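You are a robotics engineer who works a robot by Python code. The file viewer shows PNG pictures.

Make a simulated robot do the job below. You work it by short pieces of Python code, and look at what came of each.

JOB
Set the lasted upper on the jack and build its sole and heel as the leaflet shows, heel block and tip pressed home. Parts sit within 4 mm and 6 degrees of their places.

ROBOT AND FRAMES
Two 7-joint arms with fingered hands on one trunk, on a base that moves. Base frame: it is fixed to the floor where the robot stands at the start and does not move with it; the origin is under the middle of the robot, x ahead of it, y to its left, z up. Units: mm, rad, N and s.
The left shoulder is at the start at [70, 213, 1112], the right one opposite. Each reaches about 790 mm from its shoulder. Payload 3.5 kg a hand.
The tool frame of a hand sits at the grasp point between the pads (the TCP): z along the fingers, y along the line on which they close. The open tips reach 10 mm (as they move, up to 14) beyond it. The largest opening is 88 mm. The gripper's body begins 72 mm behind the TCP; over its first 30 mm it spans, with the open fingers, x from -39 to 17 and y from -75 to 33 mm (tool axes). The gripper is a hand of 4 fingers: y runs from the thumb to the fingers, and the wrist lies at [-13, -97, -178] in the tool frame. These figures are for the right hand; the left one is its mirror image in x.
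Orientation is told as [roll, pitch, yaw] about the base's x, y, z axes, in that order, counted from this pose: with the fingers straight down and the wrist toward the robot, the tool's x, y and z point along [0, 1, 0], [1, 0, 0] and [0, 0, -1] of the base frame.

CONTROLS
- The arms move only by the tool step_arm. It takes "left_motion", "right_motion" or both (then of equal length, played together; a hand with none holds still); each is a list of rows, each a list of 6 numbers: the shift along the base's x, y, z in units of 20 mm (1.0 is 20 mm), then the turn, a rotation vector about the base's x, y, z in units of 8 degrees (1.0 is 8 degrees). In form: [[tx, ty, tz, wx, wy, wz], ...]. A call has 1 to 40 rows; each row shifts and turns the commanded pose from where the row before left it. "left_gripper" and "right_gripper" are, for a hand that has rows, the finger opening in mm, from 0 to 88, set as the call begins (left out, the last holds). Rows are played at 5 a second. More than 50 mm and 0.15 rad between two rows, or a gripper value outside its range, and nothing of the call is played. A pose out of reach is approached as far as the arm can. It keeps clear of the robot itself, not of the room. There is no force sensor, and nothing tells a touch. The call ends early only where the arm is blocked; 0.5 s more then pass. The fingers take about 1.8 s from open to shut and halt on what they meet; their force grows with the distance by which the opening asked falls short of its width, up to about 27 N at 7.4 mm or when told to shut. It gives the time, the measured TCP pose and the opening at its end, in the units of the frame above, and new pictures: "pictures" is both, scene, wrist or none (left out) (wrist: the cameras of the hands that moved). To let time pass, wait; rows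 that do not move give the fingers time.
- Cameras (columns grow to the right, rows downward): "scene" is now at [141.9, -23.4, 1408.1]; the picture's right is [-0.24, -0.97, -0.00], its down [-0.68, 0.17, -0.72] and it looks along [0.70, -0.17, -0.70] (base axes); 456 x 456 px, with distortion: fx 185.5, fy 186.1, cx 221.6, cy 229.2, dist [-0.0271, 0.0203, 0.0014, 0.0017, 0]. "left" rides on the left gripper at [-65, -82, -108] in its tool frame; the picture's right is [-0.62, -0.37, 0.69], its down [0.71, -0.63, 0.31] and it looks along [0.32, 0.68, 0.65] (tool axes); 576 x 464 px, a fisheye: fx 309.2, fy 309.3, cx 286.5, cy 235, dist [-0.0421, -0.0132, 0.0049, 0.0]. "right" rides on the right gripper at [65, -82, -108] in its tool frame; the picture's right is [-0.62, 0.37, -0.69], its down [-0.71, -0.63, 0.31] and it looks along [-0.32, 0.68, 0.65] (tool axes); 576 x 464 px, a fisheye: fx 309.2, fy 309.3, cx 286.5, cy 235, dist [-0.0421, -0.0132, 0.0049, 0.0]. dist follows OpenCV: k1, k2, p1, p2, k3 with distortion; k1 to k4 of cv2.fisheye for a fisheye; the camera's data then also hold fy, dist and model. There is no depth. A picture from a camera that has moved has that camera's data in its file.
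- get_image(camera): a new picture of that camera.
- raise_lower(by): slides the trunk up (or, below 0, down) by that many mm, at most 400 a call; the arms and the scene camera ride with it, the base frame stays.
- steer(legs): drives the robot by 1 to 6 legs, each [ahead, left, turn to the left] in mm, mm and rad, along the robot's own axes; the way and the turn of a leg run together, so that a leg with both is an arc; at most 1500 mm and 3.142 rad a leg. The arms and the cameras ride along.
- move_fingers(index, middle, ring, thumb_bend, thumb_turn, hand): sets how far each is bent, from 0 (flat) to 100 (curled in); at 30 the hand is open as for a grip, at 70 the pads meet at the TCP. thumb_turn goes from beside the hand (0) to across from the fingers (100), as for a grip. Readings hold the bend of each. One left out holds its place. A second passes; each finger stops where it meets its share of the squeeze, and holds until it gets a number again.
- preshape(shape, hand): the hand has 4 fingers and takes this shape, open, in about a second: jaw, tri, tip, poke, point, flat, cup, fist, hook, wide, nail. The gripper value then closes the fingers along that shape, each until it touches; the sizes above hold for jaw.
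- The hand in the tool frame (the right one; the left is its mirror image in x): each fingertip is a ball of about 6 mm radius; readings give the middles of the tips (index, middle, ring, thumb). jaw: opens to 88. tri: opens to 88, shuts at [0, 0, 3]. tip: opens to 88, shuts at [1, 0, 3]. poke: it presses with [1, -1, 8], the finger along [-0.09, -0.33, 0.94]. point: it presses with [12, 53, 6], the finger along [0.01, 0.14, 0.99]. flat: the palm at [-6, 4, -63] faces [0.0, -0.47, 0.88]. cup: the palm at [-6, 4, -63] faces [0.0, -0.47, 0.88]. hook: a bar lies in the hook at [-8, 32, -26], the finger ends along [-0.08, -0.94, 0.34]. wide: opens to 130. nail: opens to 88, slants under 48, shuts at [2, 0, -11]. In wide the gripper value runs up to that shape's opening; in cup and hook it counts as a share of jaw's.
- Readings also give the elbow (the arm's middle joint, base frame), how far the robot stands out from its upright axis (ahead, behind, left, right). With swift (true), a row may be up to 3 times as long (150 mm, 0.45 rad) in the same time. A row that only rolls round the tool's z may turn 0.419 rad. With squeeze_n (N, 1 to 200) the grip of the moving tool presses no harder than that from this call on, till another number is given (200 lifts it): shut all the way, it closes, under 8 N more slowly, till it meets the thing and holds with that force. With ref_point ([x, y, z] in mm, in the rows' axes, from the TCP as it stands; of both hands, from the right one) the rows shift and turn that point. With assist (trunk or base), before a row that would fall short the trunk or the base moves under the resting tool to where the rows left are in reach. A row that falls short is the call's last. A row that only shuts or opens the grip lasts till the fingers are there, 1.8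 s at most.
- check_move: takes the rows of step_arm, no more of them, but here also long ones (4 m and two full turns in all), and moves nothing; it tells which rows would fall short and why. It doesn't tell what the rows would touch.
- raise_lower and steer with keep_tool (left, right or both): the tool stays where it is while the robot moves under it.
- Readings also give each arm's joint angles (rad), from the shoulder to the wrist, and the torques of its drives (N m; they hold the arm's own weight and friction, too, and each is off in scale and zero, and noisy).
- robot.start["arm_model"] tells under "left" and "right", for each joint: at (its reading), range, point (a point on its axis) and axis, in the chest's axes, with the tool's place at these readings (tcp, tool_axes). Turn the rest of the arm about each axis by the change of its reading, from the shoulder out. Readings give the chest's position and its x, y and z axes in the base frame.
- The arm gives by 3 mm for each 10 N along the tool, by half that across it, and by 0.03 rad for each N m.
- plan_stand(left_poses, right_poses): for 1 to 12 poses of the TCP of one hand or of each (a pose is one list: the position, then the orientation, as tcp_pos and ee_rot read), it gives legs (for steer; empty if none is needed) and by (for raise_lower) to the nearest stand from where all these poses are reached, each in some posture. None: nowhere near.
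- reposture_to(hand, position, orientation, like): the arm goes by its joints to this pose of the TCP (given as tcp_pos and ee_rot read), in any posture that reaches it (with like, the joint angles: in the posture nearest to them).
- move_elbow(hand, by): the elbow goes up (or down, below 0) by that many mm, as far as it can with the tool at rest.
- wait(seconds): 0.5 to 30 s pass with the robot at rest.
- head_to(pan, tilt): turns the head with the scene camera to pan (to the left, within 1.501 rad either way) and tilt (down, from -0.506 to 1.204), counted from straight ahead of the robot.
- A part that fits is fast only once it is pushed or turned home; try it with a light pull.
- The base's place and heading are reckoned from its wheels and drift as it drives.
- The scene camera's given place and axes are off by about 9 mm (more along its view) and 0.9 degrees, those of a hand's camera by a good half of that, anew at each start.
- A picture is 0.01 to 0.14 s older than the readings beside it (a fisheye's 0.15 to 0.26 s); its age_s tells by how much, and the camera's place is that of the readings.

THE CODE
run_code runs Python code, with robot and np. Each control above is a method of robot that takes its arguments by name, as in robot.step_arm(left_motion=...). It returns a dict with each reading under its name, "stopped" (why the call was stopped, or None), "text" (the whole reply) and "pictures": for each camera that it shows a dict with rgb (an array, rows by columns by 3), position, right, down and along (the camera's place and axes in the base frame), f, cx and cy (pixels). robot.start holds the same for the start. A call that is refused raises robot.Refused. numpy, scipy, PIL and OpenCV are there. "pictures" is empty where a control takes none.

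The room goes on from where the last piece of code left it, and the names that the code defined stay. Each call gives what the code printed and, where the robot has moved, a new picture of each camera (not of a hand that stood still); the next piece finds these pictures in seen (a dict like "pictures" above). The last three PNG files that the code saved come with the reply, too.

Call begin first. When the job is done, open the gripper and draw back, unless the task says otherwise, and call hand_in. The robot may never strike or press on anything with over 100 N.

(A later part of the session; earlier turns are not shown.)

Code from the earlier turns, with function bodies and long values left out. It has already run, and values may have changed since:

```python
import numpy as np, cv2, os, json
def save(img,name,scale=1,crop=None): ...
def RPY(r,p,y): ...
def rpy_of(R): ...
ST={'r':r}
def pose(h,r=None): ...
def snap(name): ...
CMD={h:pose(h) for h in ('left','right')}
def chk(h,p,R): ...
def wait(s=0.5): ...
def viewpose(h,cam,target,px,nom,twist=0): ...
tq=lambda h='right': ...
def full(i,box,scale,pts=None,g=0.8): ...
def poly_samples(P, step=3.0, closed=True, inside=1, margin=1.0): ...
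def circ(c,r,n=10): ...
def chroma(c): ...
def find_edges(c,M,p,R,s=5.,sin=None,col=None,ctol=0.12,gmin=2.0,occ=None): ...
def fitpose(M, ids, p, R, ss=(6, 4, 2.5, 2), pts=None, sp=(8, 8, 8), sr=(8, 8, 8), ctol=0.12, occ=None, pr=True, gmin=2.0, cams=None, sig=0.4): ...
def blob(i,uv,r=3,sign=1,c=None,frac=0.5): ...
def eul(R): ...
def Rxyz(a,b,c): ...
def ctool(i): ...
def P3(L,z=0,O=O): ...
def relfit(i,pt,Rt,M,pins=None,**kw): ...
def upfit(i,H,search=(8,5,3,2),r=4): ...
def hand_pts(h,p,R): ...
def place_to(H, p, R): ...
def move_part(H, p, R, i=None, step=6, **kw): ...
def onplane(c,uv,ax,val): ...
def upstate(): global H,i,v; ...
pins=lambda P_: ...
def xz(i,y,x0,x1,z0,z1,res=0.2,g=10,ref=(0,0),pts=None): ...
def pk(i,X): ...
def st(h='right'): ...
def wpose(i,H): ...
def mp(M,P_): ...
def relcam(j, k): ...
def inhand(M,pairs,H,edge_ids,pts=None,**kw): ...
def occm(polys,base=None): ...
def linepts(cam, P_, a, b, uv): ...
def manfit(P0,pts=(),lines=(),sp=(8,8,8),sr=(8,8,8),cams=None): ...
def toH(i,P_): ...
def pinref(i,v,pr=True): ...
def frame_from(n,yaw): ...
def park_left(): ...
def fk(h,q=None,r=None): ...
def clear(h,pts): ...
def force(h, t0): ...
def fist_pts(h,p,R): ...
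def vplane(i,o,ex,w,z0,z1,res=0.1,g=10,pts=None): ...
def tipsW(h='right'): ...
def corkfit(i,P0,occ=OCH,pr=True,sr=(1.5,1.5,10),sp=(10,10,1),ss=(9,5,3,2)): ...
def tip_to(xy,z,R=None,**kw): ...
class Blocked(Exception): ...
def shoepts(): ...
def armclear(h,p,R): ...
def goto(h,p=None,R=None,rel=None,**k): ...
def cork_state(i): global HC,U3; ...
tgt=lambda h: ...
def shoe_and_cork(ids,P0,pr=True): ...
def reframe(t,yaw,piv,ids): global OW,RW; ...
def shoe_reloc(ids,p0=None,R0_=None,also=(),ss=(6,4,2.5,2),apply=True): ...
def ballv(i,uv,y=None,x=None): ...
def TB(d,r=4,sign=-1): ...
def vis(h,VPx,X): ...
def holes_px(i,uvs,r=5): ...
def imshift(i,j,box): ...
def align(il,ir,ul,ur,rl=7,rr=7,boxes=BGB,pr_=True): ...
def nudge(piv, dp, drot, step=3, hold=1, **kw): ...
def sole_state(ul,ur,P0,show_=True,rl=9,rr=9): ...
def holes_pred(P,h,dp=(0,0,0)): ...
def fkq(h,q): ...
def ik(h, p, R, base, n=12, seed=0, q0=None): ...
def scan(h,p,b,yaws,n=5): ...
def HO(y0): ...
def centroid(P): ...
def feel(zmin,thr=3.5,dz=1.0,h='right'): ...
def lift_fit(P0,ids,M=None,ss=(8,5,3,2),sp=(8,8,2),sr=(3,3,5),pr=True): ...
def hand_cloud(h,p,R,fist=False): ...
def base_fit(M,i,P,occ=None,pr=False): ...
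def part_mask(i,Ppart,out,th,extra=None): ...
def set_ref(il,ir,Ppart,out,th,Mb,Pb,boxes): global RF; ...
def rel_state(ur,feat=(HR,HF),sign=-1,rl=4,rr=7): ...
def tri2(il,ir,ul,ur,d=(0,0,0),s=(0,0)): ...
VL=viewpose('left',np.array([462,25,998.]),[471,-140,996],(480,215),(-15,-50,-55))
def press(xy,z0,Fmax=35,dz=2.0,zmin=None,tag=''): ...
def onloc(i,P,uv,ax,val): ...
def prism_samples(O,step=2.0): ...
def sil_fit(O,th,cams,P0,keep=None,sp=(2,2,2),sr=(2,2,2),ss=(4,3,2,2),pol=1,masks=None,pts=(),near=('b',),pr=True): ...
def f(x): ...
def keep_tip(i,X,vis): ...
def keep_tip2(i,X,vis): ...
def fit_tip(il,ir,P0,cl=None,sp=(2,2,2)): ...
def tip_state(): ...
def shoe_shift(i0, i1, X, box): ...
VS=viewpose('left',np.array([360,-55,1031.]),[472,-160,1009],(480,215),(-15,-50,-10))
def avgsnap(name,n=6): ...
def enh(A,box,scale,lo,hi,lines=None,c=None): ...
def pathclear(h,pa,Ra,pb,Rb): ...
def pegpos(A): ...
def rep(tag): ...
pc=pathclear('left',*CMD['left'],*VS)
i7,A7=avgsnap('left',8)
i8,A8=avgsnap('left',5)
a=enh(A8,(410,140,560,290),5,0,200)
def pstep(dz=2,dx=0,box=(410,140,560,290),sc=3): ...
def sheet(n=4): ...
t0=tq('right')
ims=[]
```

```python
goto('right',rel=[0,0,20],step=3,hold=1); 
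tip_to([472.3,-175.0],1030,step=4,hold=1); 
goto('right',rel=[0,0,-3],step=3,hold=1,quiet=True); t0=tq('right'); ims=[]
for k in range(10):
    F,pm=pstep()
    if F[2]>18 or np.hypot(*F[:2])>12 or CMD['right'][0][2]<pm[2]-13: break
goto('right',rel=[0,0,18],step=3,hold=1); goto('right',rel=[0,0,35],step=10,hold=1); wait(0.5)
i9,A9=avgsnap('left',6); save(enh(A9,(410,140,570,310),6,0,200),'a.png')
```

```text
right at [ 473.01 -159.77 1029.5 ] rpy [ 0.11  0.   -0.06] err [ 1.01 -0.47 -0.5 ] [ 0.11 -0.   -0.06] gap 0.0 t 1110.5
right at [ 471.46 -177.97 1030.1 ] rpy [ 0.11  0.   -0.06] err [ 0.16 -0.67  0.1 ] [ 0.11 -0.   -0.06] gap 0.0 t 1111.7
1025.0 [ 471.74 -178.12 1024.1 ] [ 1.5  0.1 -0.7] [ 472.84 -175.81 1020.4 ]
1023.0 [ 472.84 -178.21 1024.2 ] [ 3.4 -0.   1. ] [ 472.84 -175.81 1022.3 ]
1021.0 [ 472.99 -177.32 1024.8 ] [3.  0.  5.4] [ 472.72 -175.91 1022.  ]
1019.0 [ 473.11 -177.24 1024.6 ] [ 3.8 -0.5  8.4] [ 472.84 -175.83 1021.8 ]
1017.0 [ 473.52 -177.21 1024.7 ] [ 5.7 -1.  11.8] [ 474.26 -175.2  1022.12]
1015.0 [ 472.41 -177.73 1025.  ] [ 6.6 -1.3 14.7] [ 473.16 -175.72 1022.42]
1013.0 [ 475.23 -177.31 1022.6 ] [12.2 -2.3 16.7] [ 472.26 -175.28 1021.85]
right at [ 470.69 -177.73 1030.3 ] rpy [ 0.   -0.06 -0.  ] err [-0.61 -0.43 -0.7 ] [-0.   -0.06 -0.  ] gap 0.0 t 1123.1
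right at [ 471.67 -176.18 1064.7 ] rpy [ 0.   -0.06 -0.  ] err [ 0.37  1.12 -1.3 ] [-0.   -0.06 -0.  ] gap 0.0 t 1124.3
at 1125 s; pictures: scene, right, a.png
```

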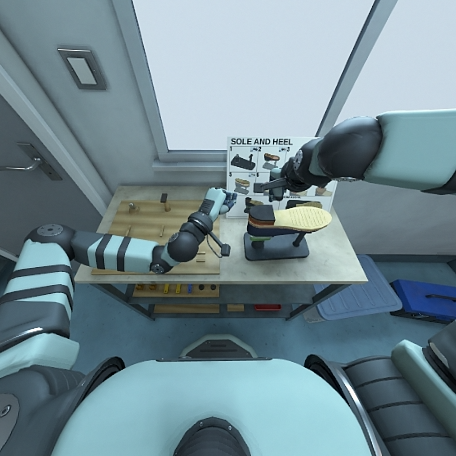

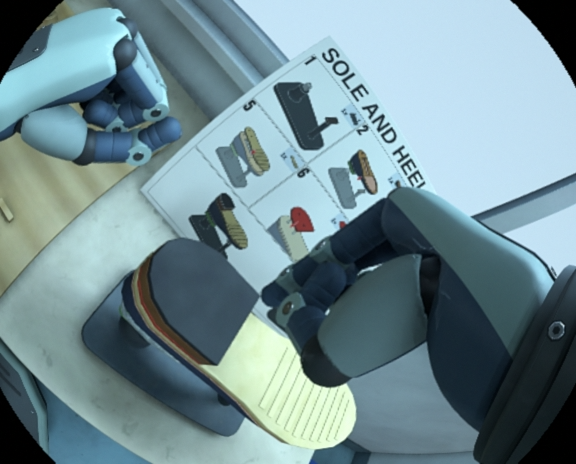

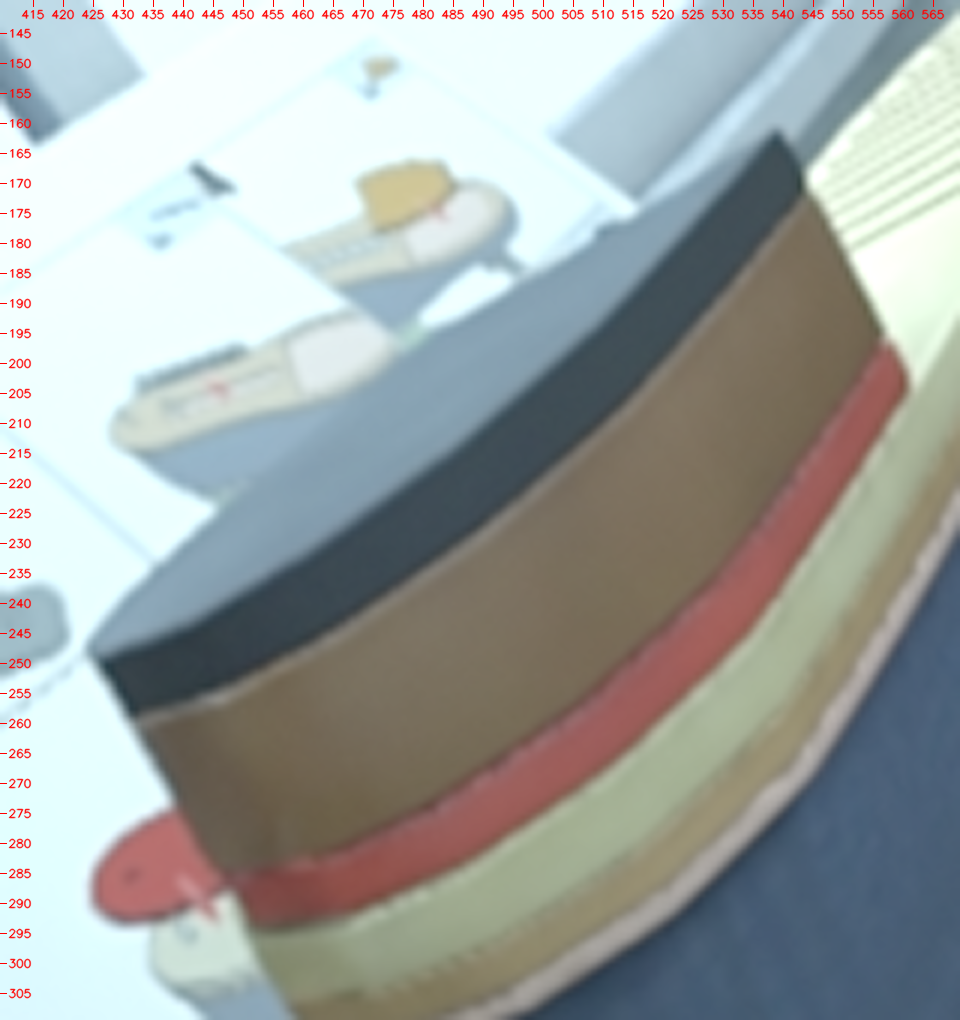

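```python
ST['r']=robot.preshape(shape='tri',hand='right')
goto('right',[473.0,-165.5,1060],RPY(1.3,-0.7,-1.8),grip=72,step=10,hold=2)
goto('right',[473.0,-165.5,1013.8],step=6,hold=2); wait(0.5)
goto('right',rel=[0,0,0],grip=51,squeeze_n=5,hold=6); wait(0.5)
print(tipsW('right')); t0=tq('right')
k0,K0=avgsnap('left',5); ims=[enh(K0,(410,140,570,310),3,0,200)]
for dz in (1.5,1.5):
    goto('right',rel=[0,0,dz],step=1.5,hold=2); wait(0.5); k1,K1=avgsnap('left',5); ims.append(enh(K1,(410,140,570,310),3,0,200))
    print(force('right',t0).round(1),'tip',imshift(k0,k1,(418,238,440,256)).round(2),'block',imshift(k0,k1,(445,275,490,300)).round(2),'thumb',imshift(k0,k1,(505,150,540,180)).round(2))
sheet(3)
```

```text
right at [ 473.64 -165.46 1059.1 ] rpy [ 1.15 -0.8  -1.78] err [ 0.64  0.04 -0.9 ] [-0.16 -0.1   0.02] gap 69.3 t 1127.0
right at [ 474.23 -164.44 1011.6 ] rpy [ 1.15 -0.8  -1.78] err [ 1.23  1.06 -2.2 ] [-0.16 -0.1   0.02] gap 72.8 t 1129.3
right at [ 474.17 -164.74 1011.8 ] rpy [ 1.15 -0.8  -1.89] err [ 1.17  0.76 -2.  ] [-0.16 -0.1  -0.09] gap 54.5 t 1132.0
[[ 507.04 -158.77 1009.19]
 [ 507.04 -173.98 1009.1 ]
 [ 467.85 -186.11 1064.1 ]
 [ 440.24 -163.78 1008.72]]
right at [ 472.28 -165.73 1013.9 ] rpy [ 1.15 -0.8  -1.89] err [-0.72 -0.23 -1.4 ] [-0.16 -0.1  -0.09] gap 54.7 t 1133.2
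[ 0.2  0.1 -2.6] tip [ 0.08 -0.03] block [ 0.04 -0.22] thumb [-0.23 -0.56]
right at [ 473.08 -166.38 1015.  ] rpy [ 1.15 -0.8  -1.89] err [ 0.08 -0.88 -1.8 ] [-0.16 -0.1  -0.09] gap 54.7 t 1134.4
[ 0.   0.2 -4.5] tip [-0.15  0.11] block [-0.28 -0.45] thumb [-1.09 -0.58]
at 1135 s; pictures: scene, right, c.png
```

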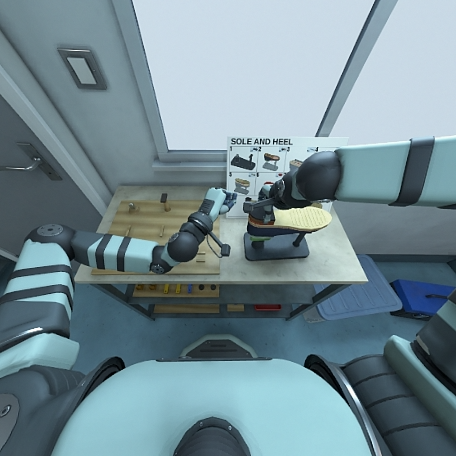

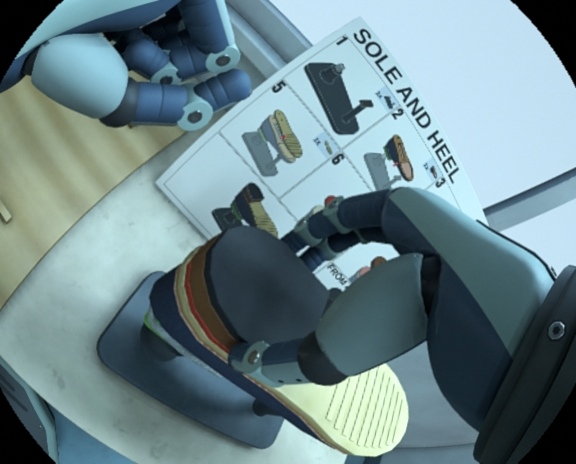

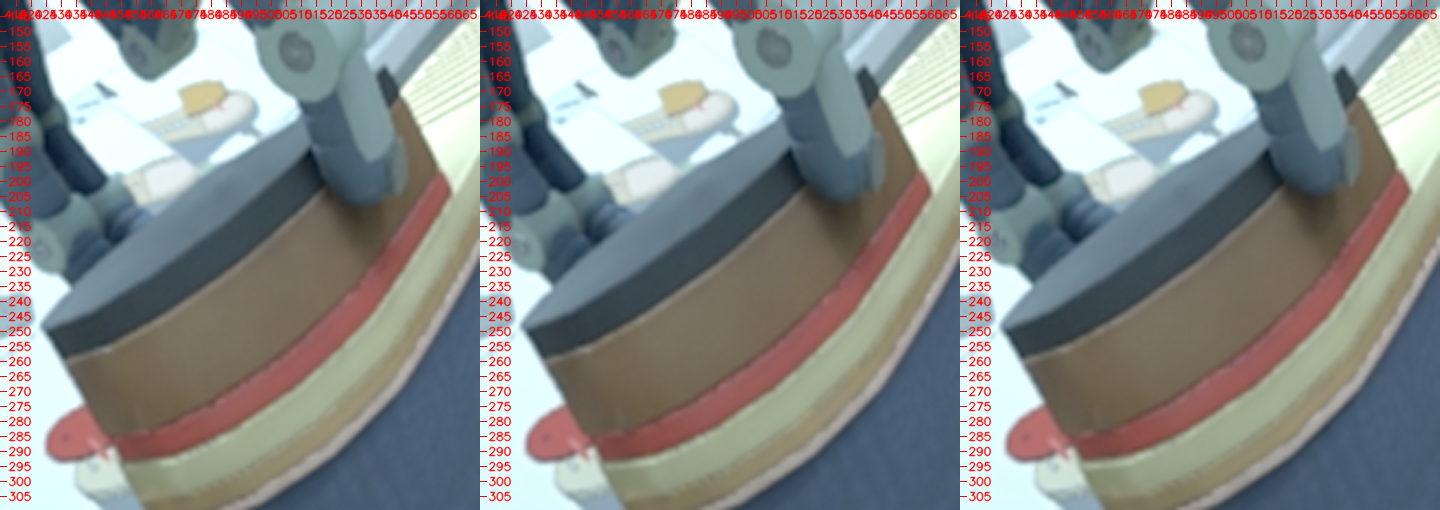

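```python
goto('right',rel=[0,0,-2.5],step=1.5,hold=1)
goto('right',rel=[0,0,0],grip=80,squeeze_n=200,hold=5)
goto('right',rel=[0,0,60],step=8,hold=1); wait(0.5)
k2,K2=avgsnap('left',6); save(enh(K2,(410,140,570,310),6,0,200),'a.png')
print('vs before pull',imshift(i9,k2,(418,238,440,256)).round(2),imshift(i9,k2,(445,275,490,300)).round(2))
```

```text
right at [ 474.17 -165.35 1013.6 ] rpy [ 1.15 -0.8  -1.78] err [ 1.17  0.15 -0.7 ] [-0.16 -0.1   0.02] gap 54.4 t 1135.6
right at [ 474.37 -165.38 1013.5 ] rpy [ 1.15 -0.8  -1.78] err [ 1.37  0.12 -0.8 ] [-0.16 -0.1   0.02] gap 79.7 t 1138.0
right at [ 473.14 -164.86 1073.5 ] rpy [ 1.15 -0.8  -1.89] err [ 0.14  0.64 -0.8 ] [-0.16 -0.1  -0.09] gap 79.7 t 1140.0
vs before pull [-0.06 -0.18] [-0.11 -0.33]
at 1141 s; pictures: scene, right, a.png
```

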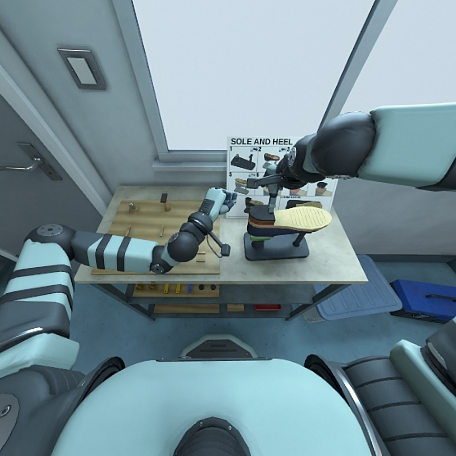

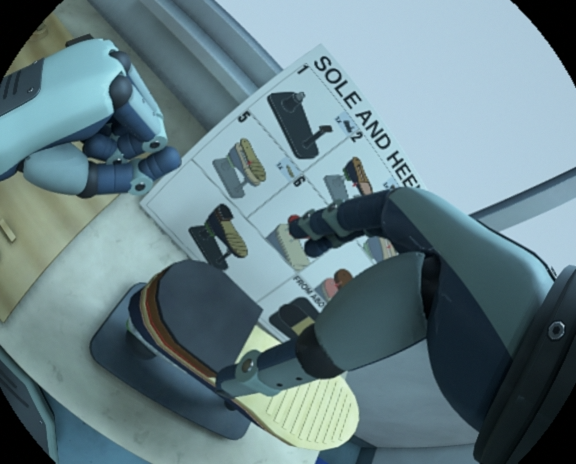

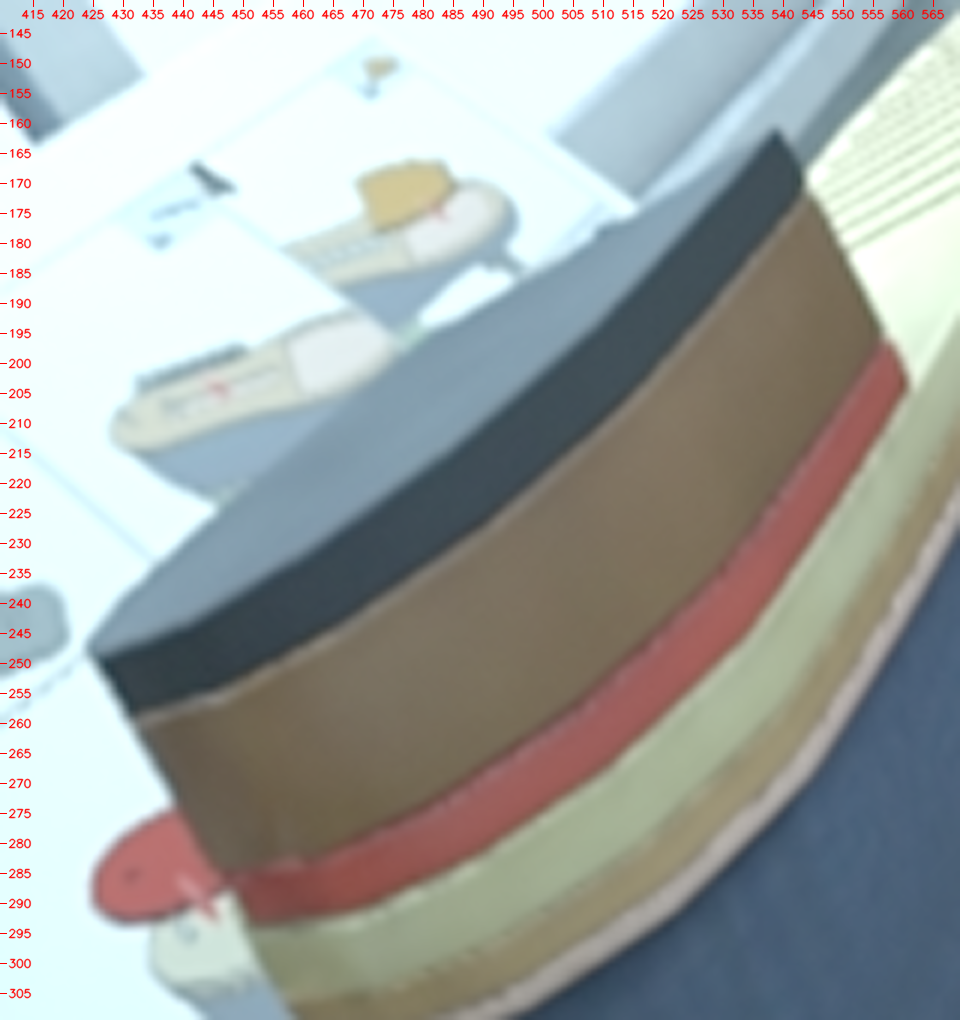

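```python
goto('right',[460,-175,1130],RPY(0,0,0),step=20)
goto('right',[400,-300,1140],RPY(0,0,0),step=25,hold=1)
goto('left',*viewpose('left',(455,40,1000),(472,-160,965),(470,250),rpy_of(VL[1])),hold=1); wait(0.6)
m1,M1=avgsnap('left',4); save(enh(M1,(370,130,576,420),4,0,220),'a.png')
s=snap('scene'); save(full(s['id'],(215,125,375,285),6),'b.png')
```

```text
right at [ 461.99 -175.81 1129.3 ] rpy [ 0.06  0.23 -0.  ] err [ 1.99 -0.81 -0.7 ] [ 0.06  0.23 -0.  ] gap 79.7 t 1141.6
right at [ 401.64 -300.38 1141.1 ] rpy [ 0.06  0.34 -0.  ] err [ 1.64 -0.38  1.1 ] [ 0.06  0.34 -0.  ] gap 79.7 t 1144.1
left at [ 541.86  -79.52 1005.9 ] rpy [-25.04 -57.24 -58.21] err [0.25 2.26 0.66] [ 0.07 -0.06  0.13] gap 0.1 t 1147.0
at 1148 s; pictures: scene, right, left, a.png, b.png
```

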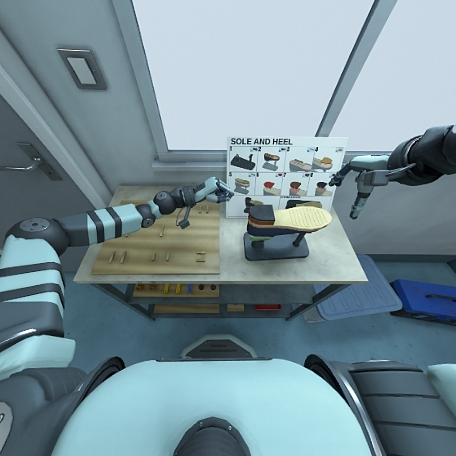

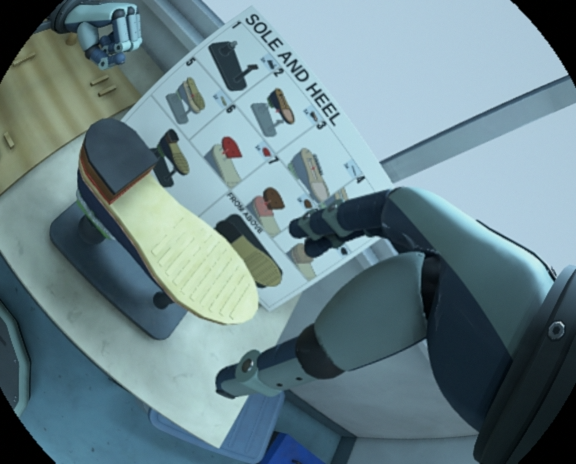

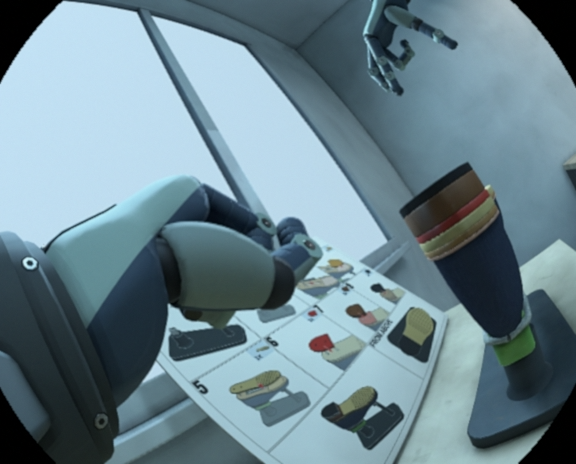

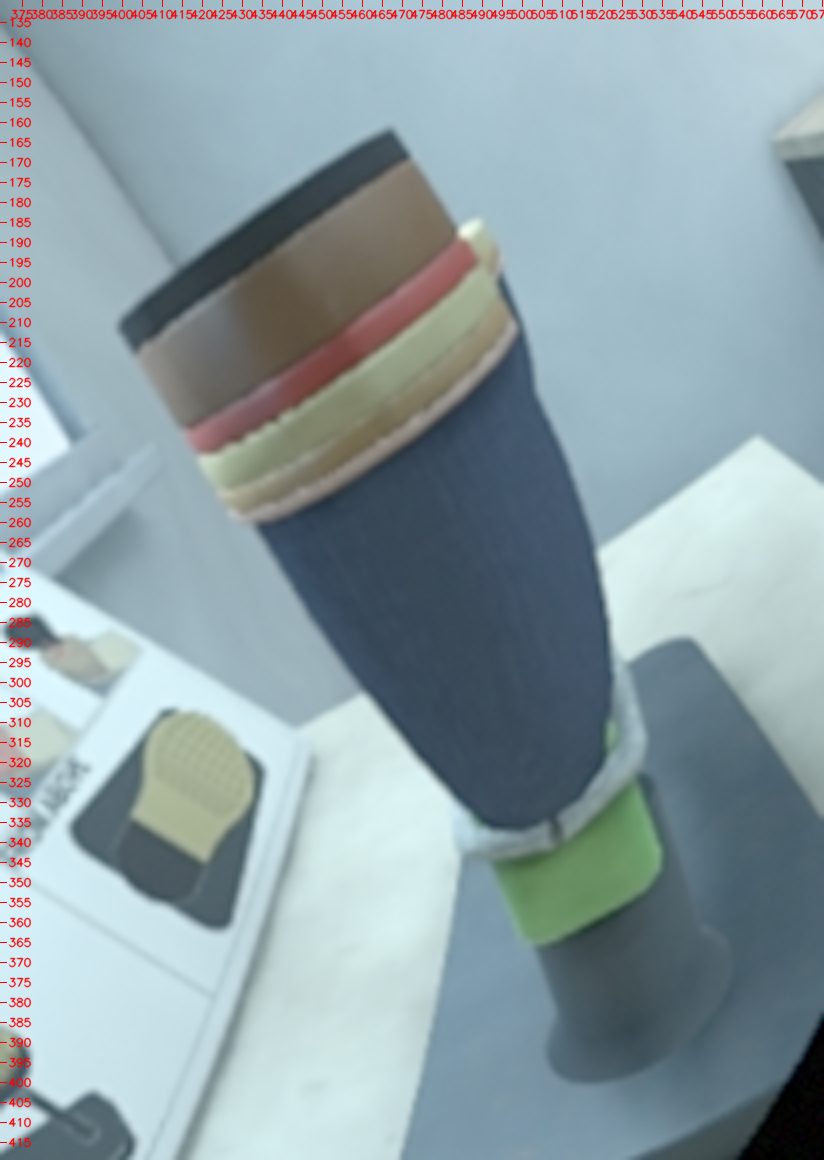

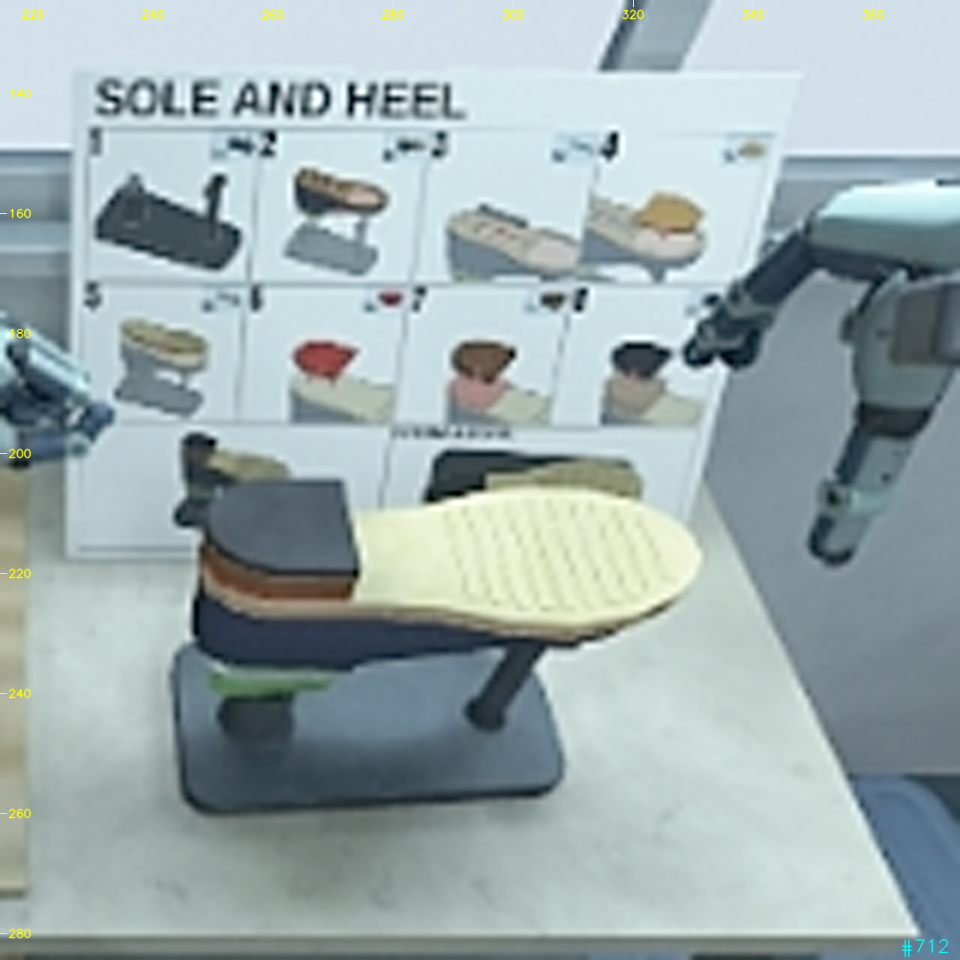

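```python
V=viewpose('left',(335,-60,1000),(460,-235,970),(480,240),rpy_of(VS[1]))
mid=(V[0]+CMD['left'][0])/2+[0,50,10]
print(V[0],rpy_of(V[1]),pathclear('left',*CMD['left'],mid,V[1]),pathclear('left',mid,V[1],*V),chk('left',*V)[:60])
if min(pathclear('left',*CMD['left'],mid,V[1]).min(),pathclear('left',mid,V[1],*V).min())>25:
    goto('left',mid,V[1]); goto('left',*V,hold=1); wait(0.6)
    m2,M2=avgsnap('left',4); save(enh(M2,(340,110,576,420),4,0,230),'a.png')
```

```text
[ 474.64 -113.19 1005.3 ] [-30.06 -57.36 -20.49] [215.79  57.12] [174.8   12.58] every row is in reach
left fingertips at the last pose, as n
at 1148 s; pictures: scene
```

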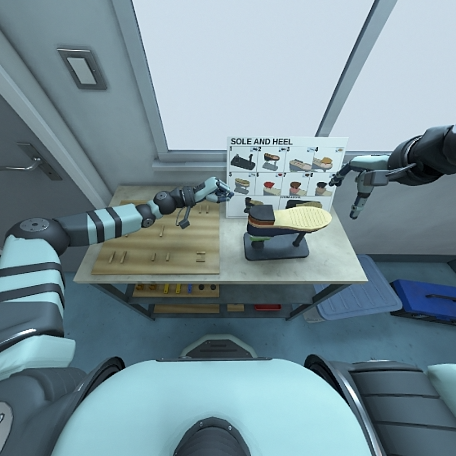

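```python
V=viewpose('left',(325,-15,1005),(460,-215,970),(485,240),rpy_of(VS[1]))
mid=(V[0]+CMD['left'][0])/2+[0,40,10]
a_,b_=pathclear('left',*CMD['left'],mid,V[1]),pathclear('left',mid,V[1],*V)
print(V[0],rpy_of(V[1]),a_,b_,chk('left',*V)[:60])
if min(a_.min(),b_.min())>35:
    goto('left',mid,V[1]); goto('left',*V,hold=1); wait(0.6)
    m2,M2=avgsnap('left',4); save(enh(M2,(390,140,576,380),5,0,230),'a.png')
```

```text
[ 464.08  -69.65 1010.27] [-30.66 -57.35 -20.59] [215.79  57.12] [211.61  50.91] every row is in reach
left fingertips at the last pose, as n
left at [ 501.95  -33.67 1019.7 ] rpy [-30.31 -57.47 -20.97] err [-0.89  2.05  1.95] [ 0.13 -0.18 -0.08] gap 0.1 t 1149.3
left at [ 465.    -68.52 1011.9 ] rpy [-30.14 -57.41 -21.09] err [0.92 1.12 1.63] [ 0.24 -0.16 -0.05] gap 0.1 t 1150.2
at 1151 s; pictures: scene, left, a.png
```

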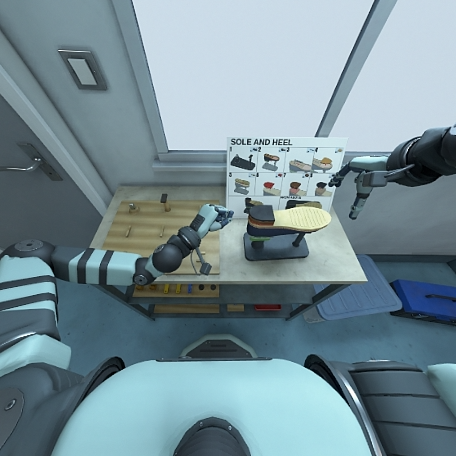

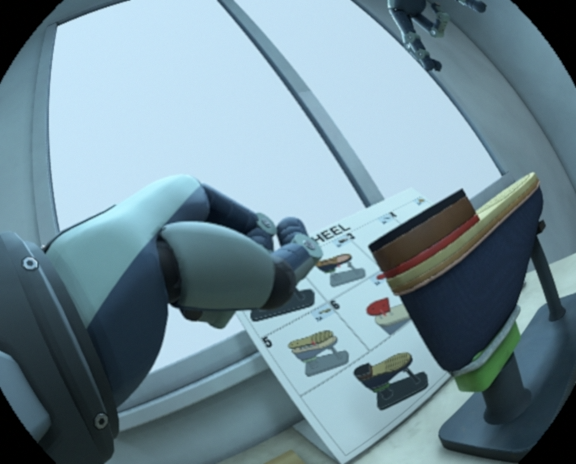

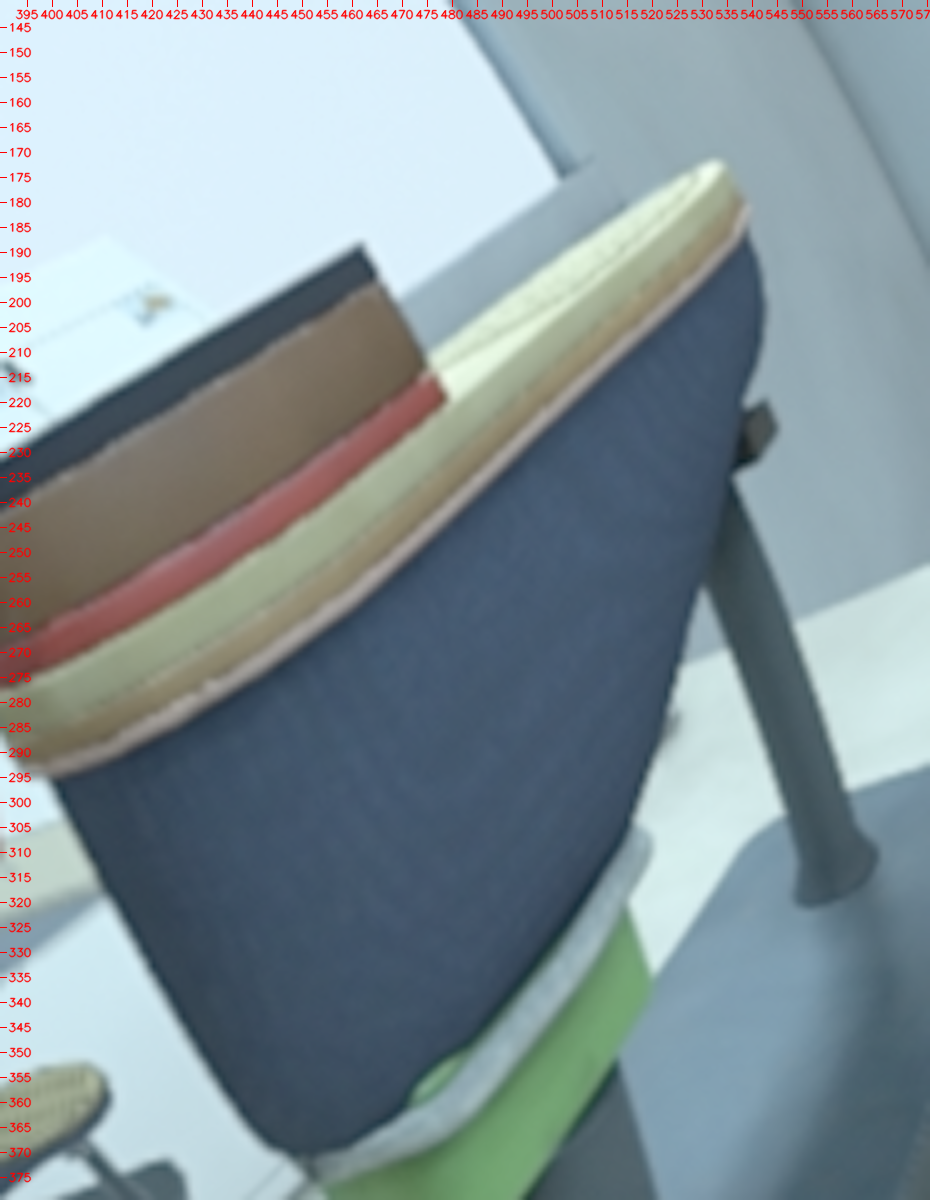

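```python
park_left()
ST['r']=robot.preshape(shape='jaw',hand='left')
goto('left',[360,220,1110],RPY(0,0,0),grip=88,step=25,hold=2)
ST['r']=robot.preshape(shape='jaw',hand='right')
goto('right',[340,-330,1150],RPY(0,0,0),grip=88,step=25,hold=2)
wait(3)
s=snap('scene')
a=cv2.resize(robot.start['pictures']['scene']['rgb'],None,fx=2,fy=2,interpolation=cv2.INTER_CUBIC); b=cv2.resize(s['rgb'],None,fx=2,fy=2,interpolation=cv2.INTER_CUBIC)
save(np.hstack([a,b]),'a.png'); save(full(s['id'],(70,125,380,295),4),'b.png')
```

```text
left at [ 458.41   75.56 1054.4 ] rpy [-23.32 -42.17 -17.88] err [  98.41 -144.44  -55.6 ] [-28.66 -37.91 -25.43] gap 87.1 t 1155.6
right at [ 388.44 -304.47 1141.4 ] rpy [ 0.06  0.23 -0.  ] err [48.44 25.53 -8.6 ] [ 0.06  0.23 -0.  ] gap 82.8 t 1157.9
at 1161 s; pictures: scene, right, left, a.png, b.png
```

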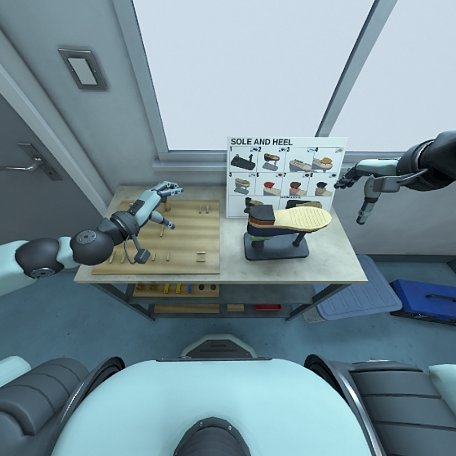

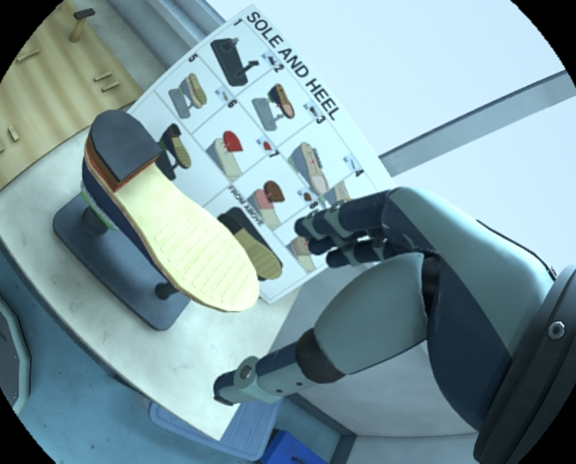

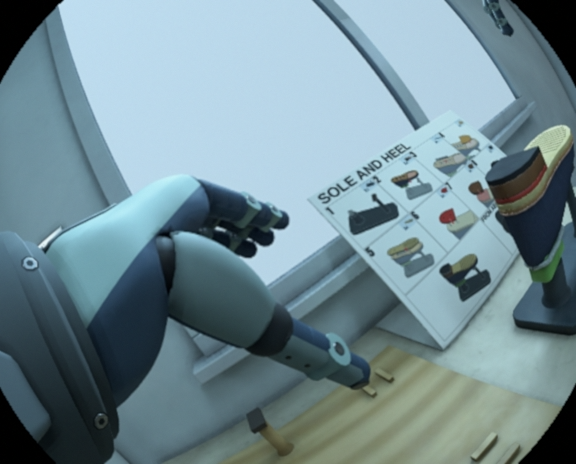

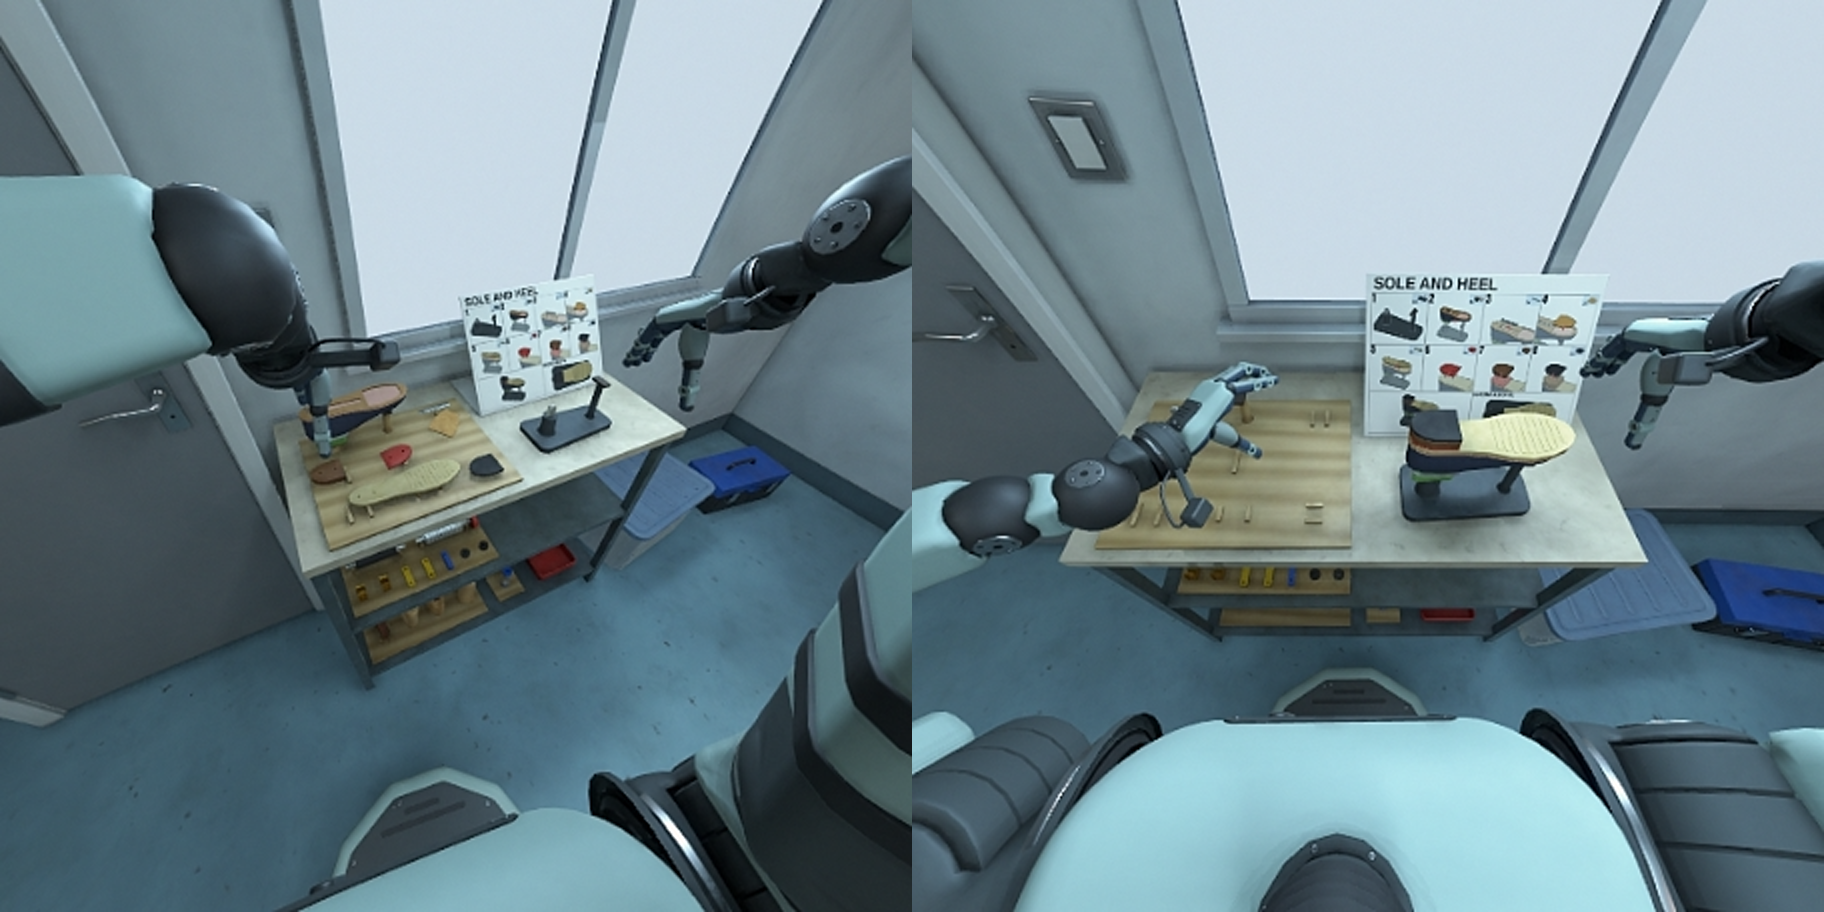

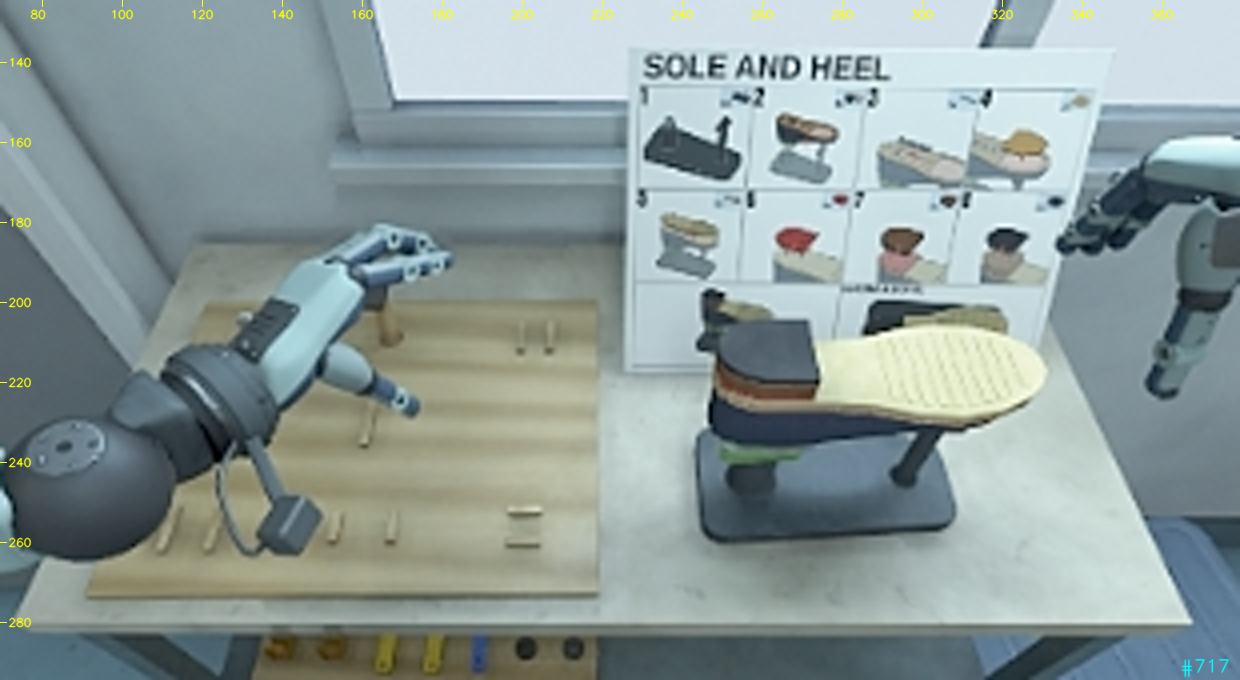

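```python
for h,p in (('left',[360,220,1110]),('right',[340,-330,1150])):
    print(h,CMD[h][0].round(0),chk(h,np.array(p,float),RPY(0,0,0))[:330].replace('\n',' | '))
r=robot.raise_lower(by=70); ST['r']=r; print(r['stopped'])
wait(2)
for h in ('left','right'):
    print(h,pose(h)[0].round(0),'gap',ST['r'][h+'_finger_gap'],'to shoe %.0f'%np.linalg.norm(hand_cloud(h,*pose(h))[:,None]-shoepts()[None],axis=2).min())
```

```text
left [ 360.  220. 1110.] every row is in reach | left fingertips at the last pose, as now bent (base frame): [[722.0, -240.0, 1087.0], [729.0, -228.0, 1082.0], [734.0, -215.0, 1083.0], [651.0, -225.0, 1021.0]]
right [ 340. -330. 1150.] every row is in reach | right fingertips at the last pose, as now bent (base frame): [[733.0, -603.0, 1139.0], [736.0, -617.0, 1138.0], [738.0, -631.0, 1141.0], [636.0, -625.0, 1140.0]]
None
left [ 457.   75. 1126.] gap 85.2 to shoe 212
right [ 388. -306. 1212.] gap 82.7 to shoe 198
at 1164 s; pictures: scene, right, left
```

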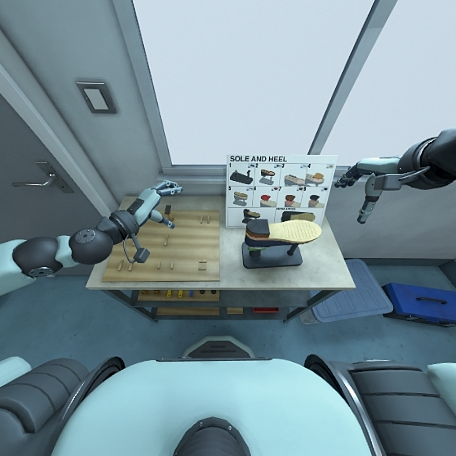

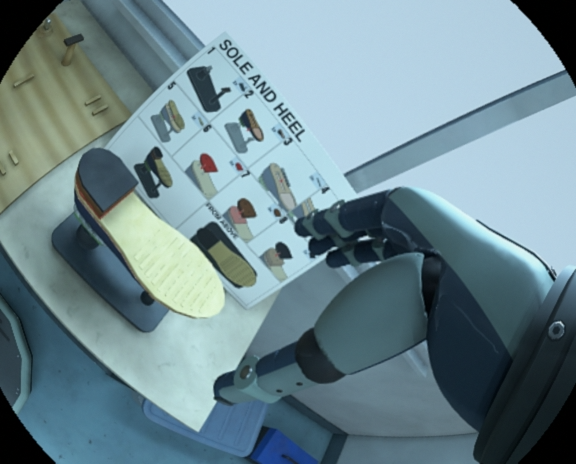

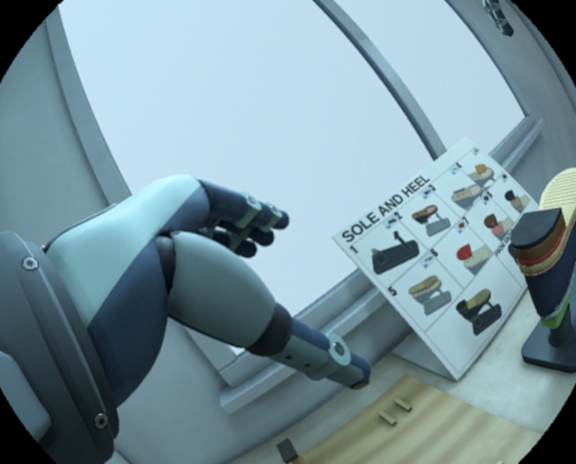

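Request:
hand_in()

```text
Handed in.
```

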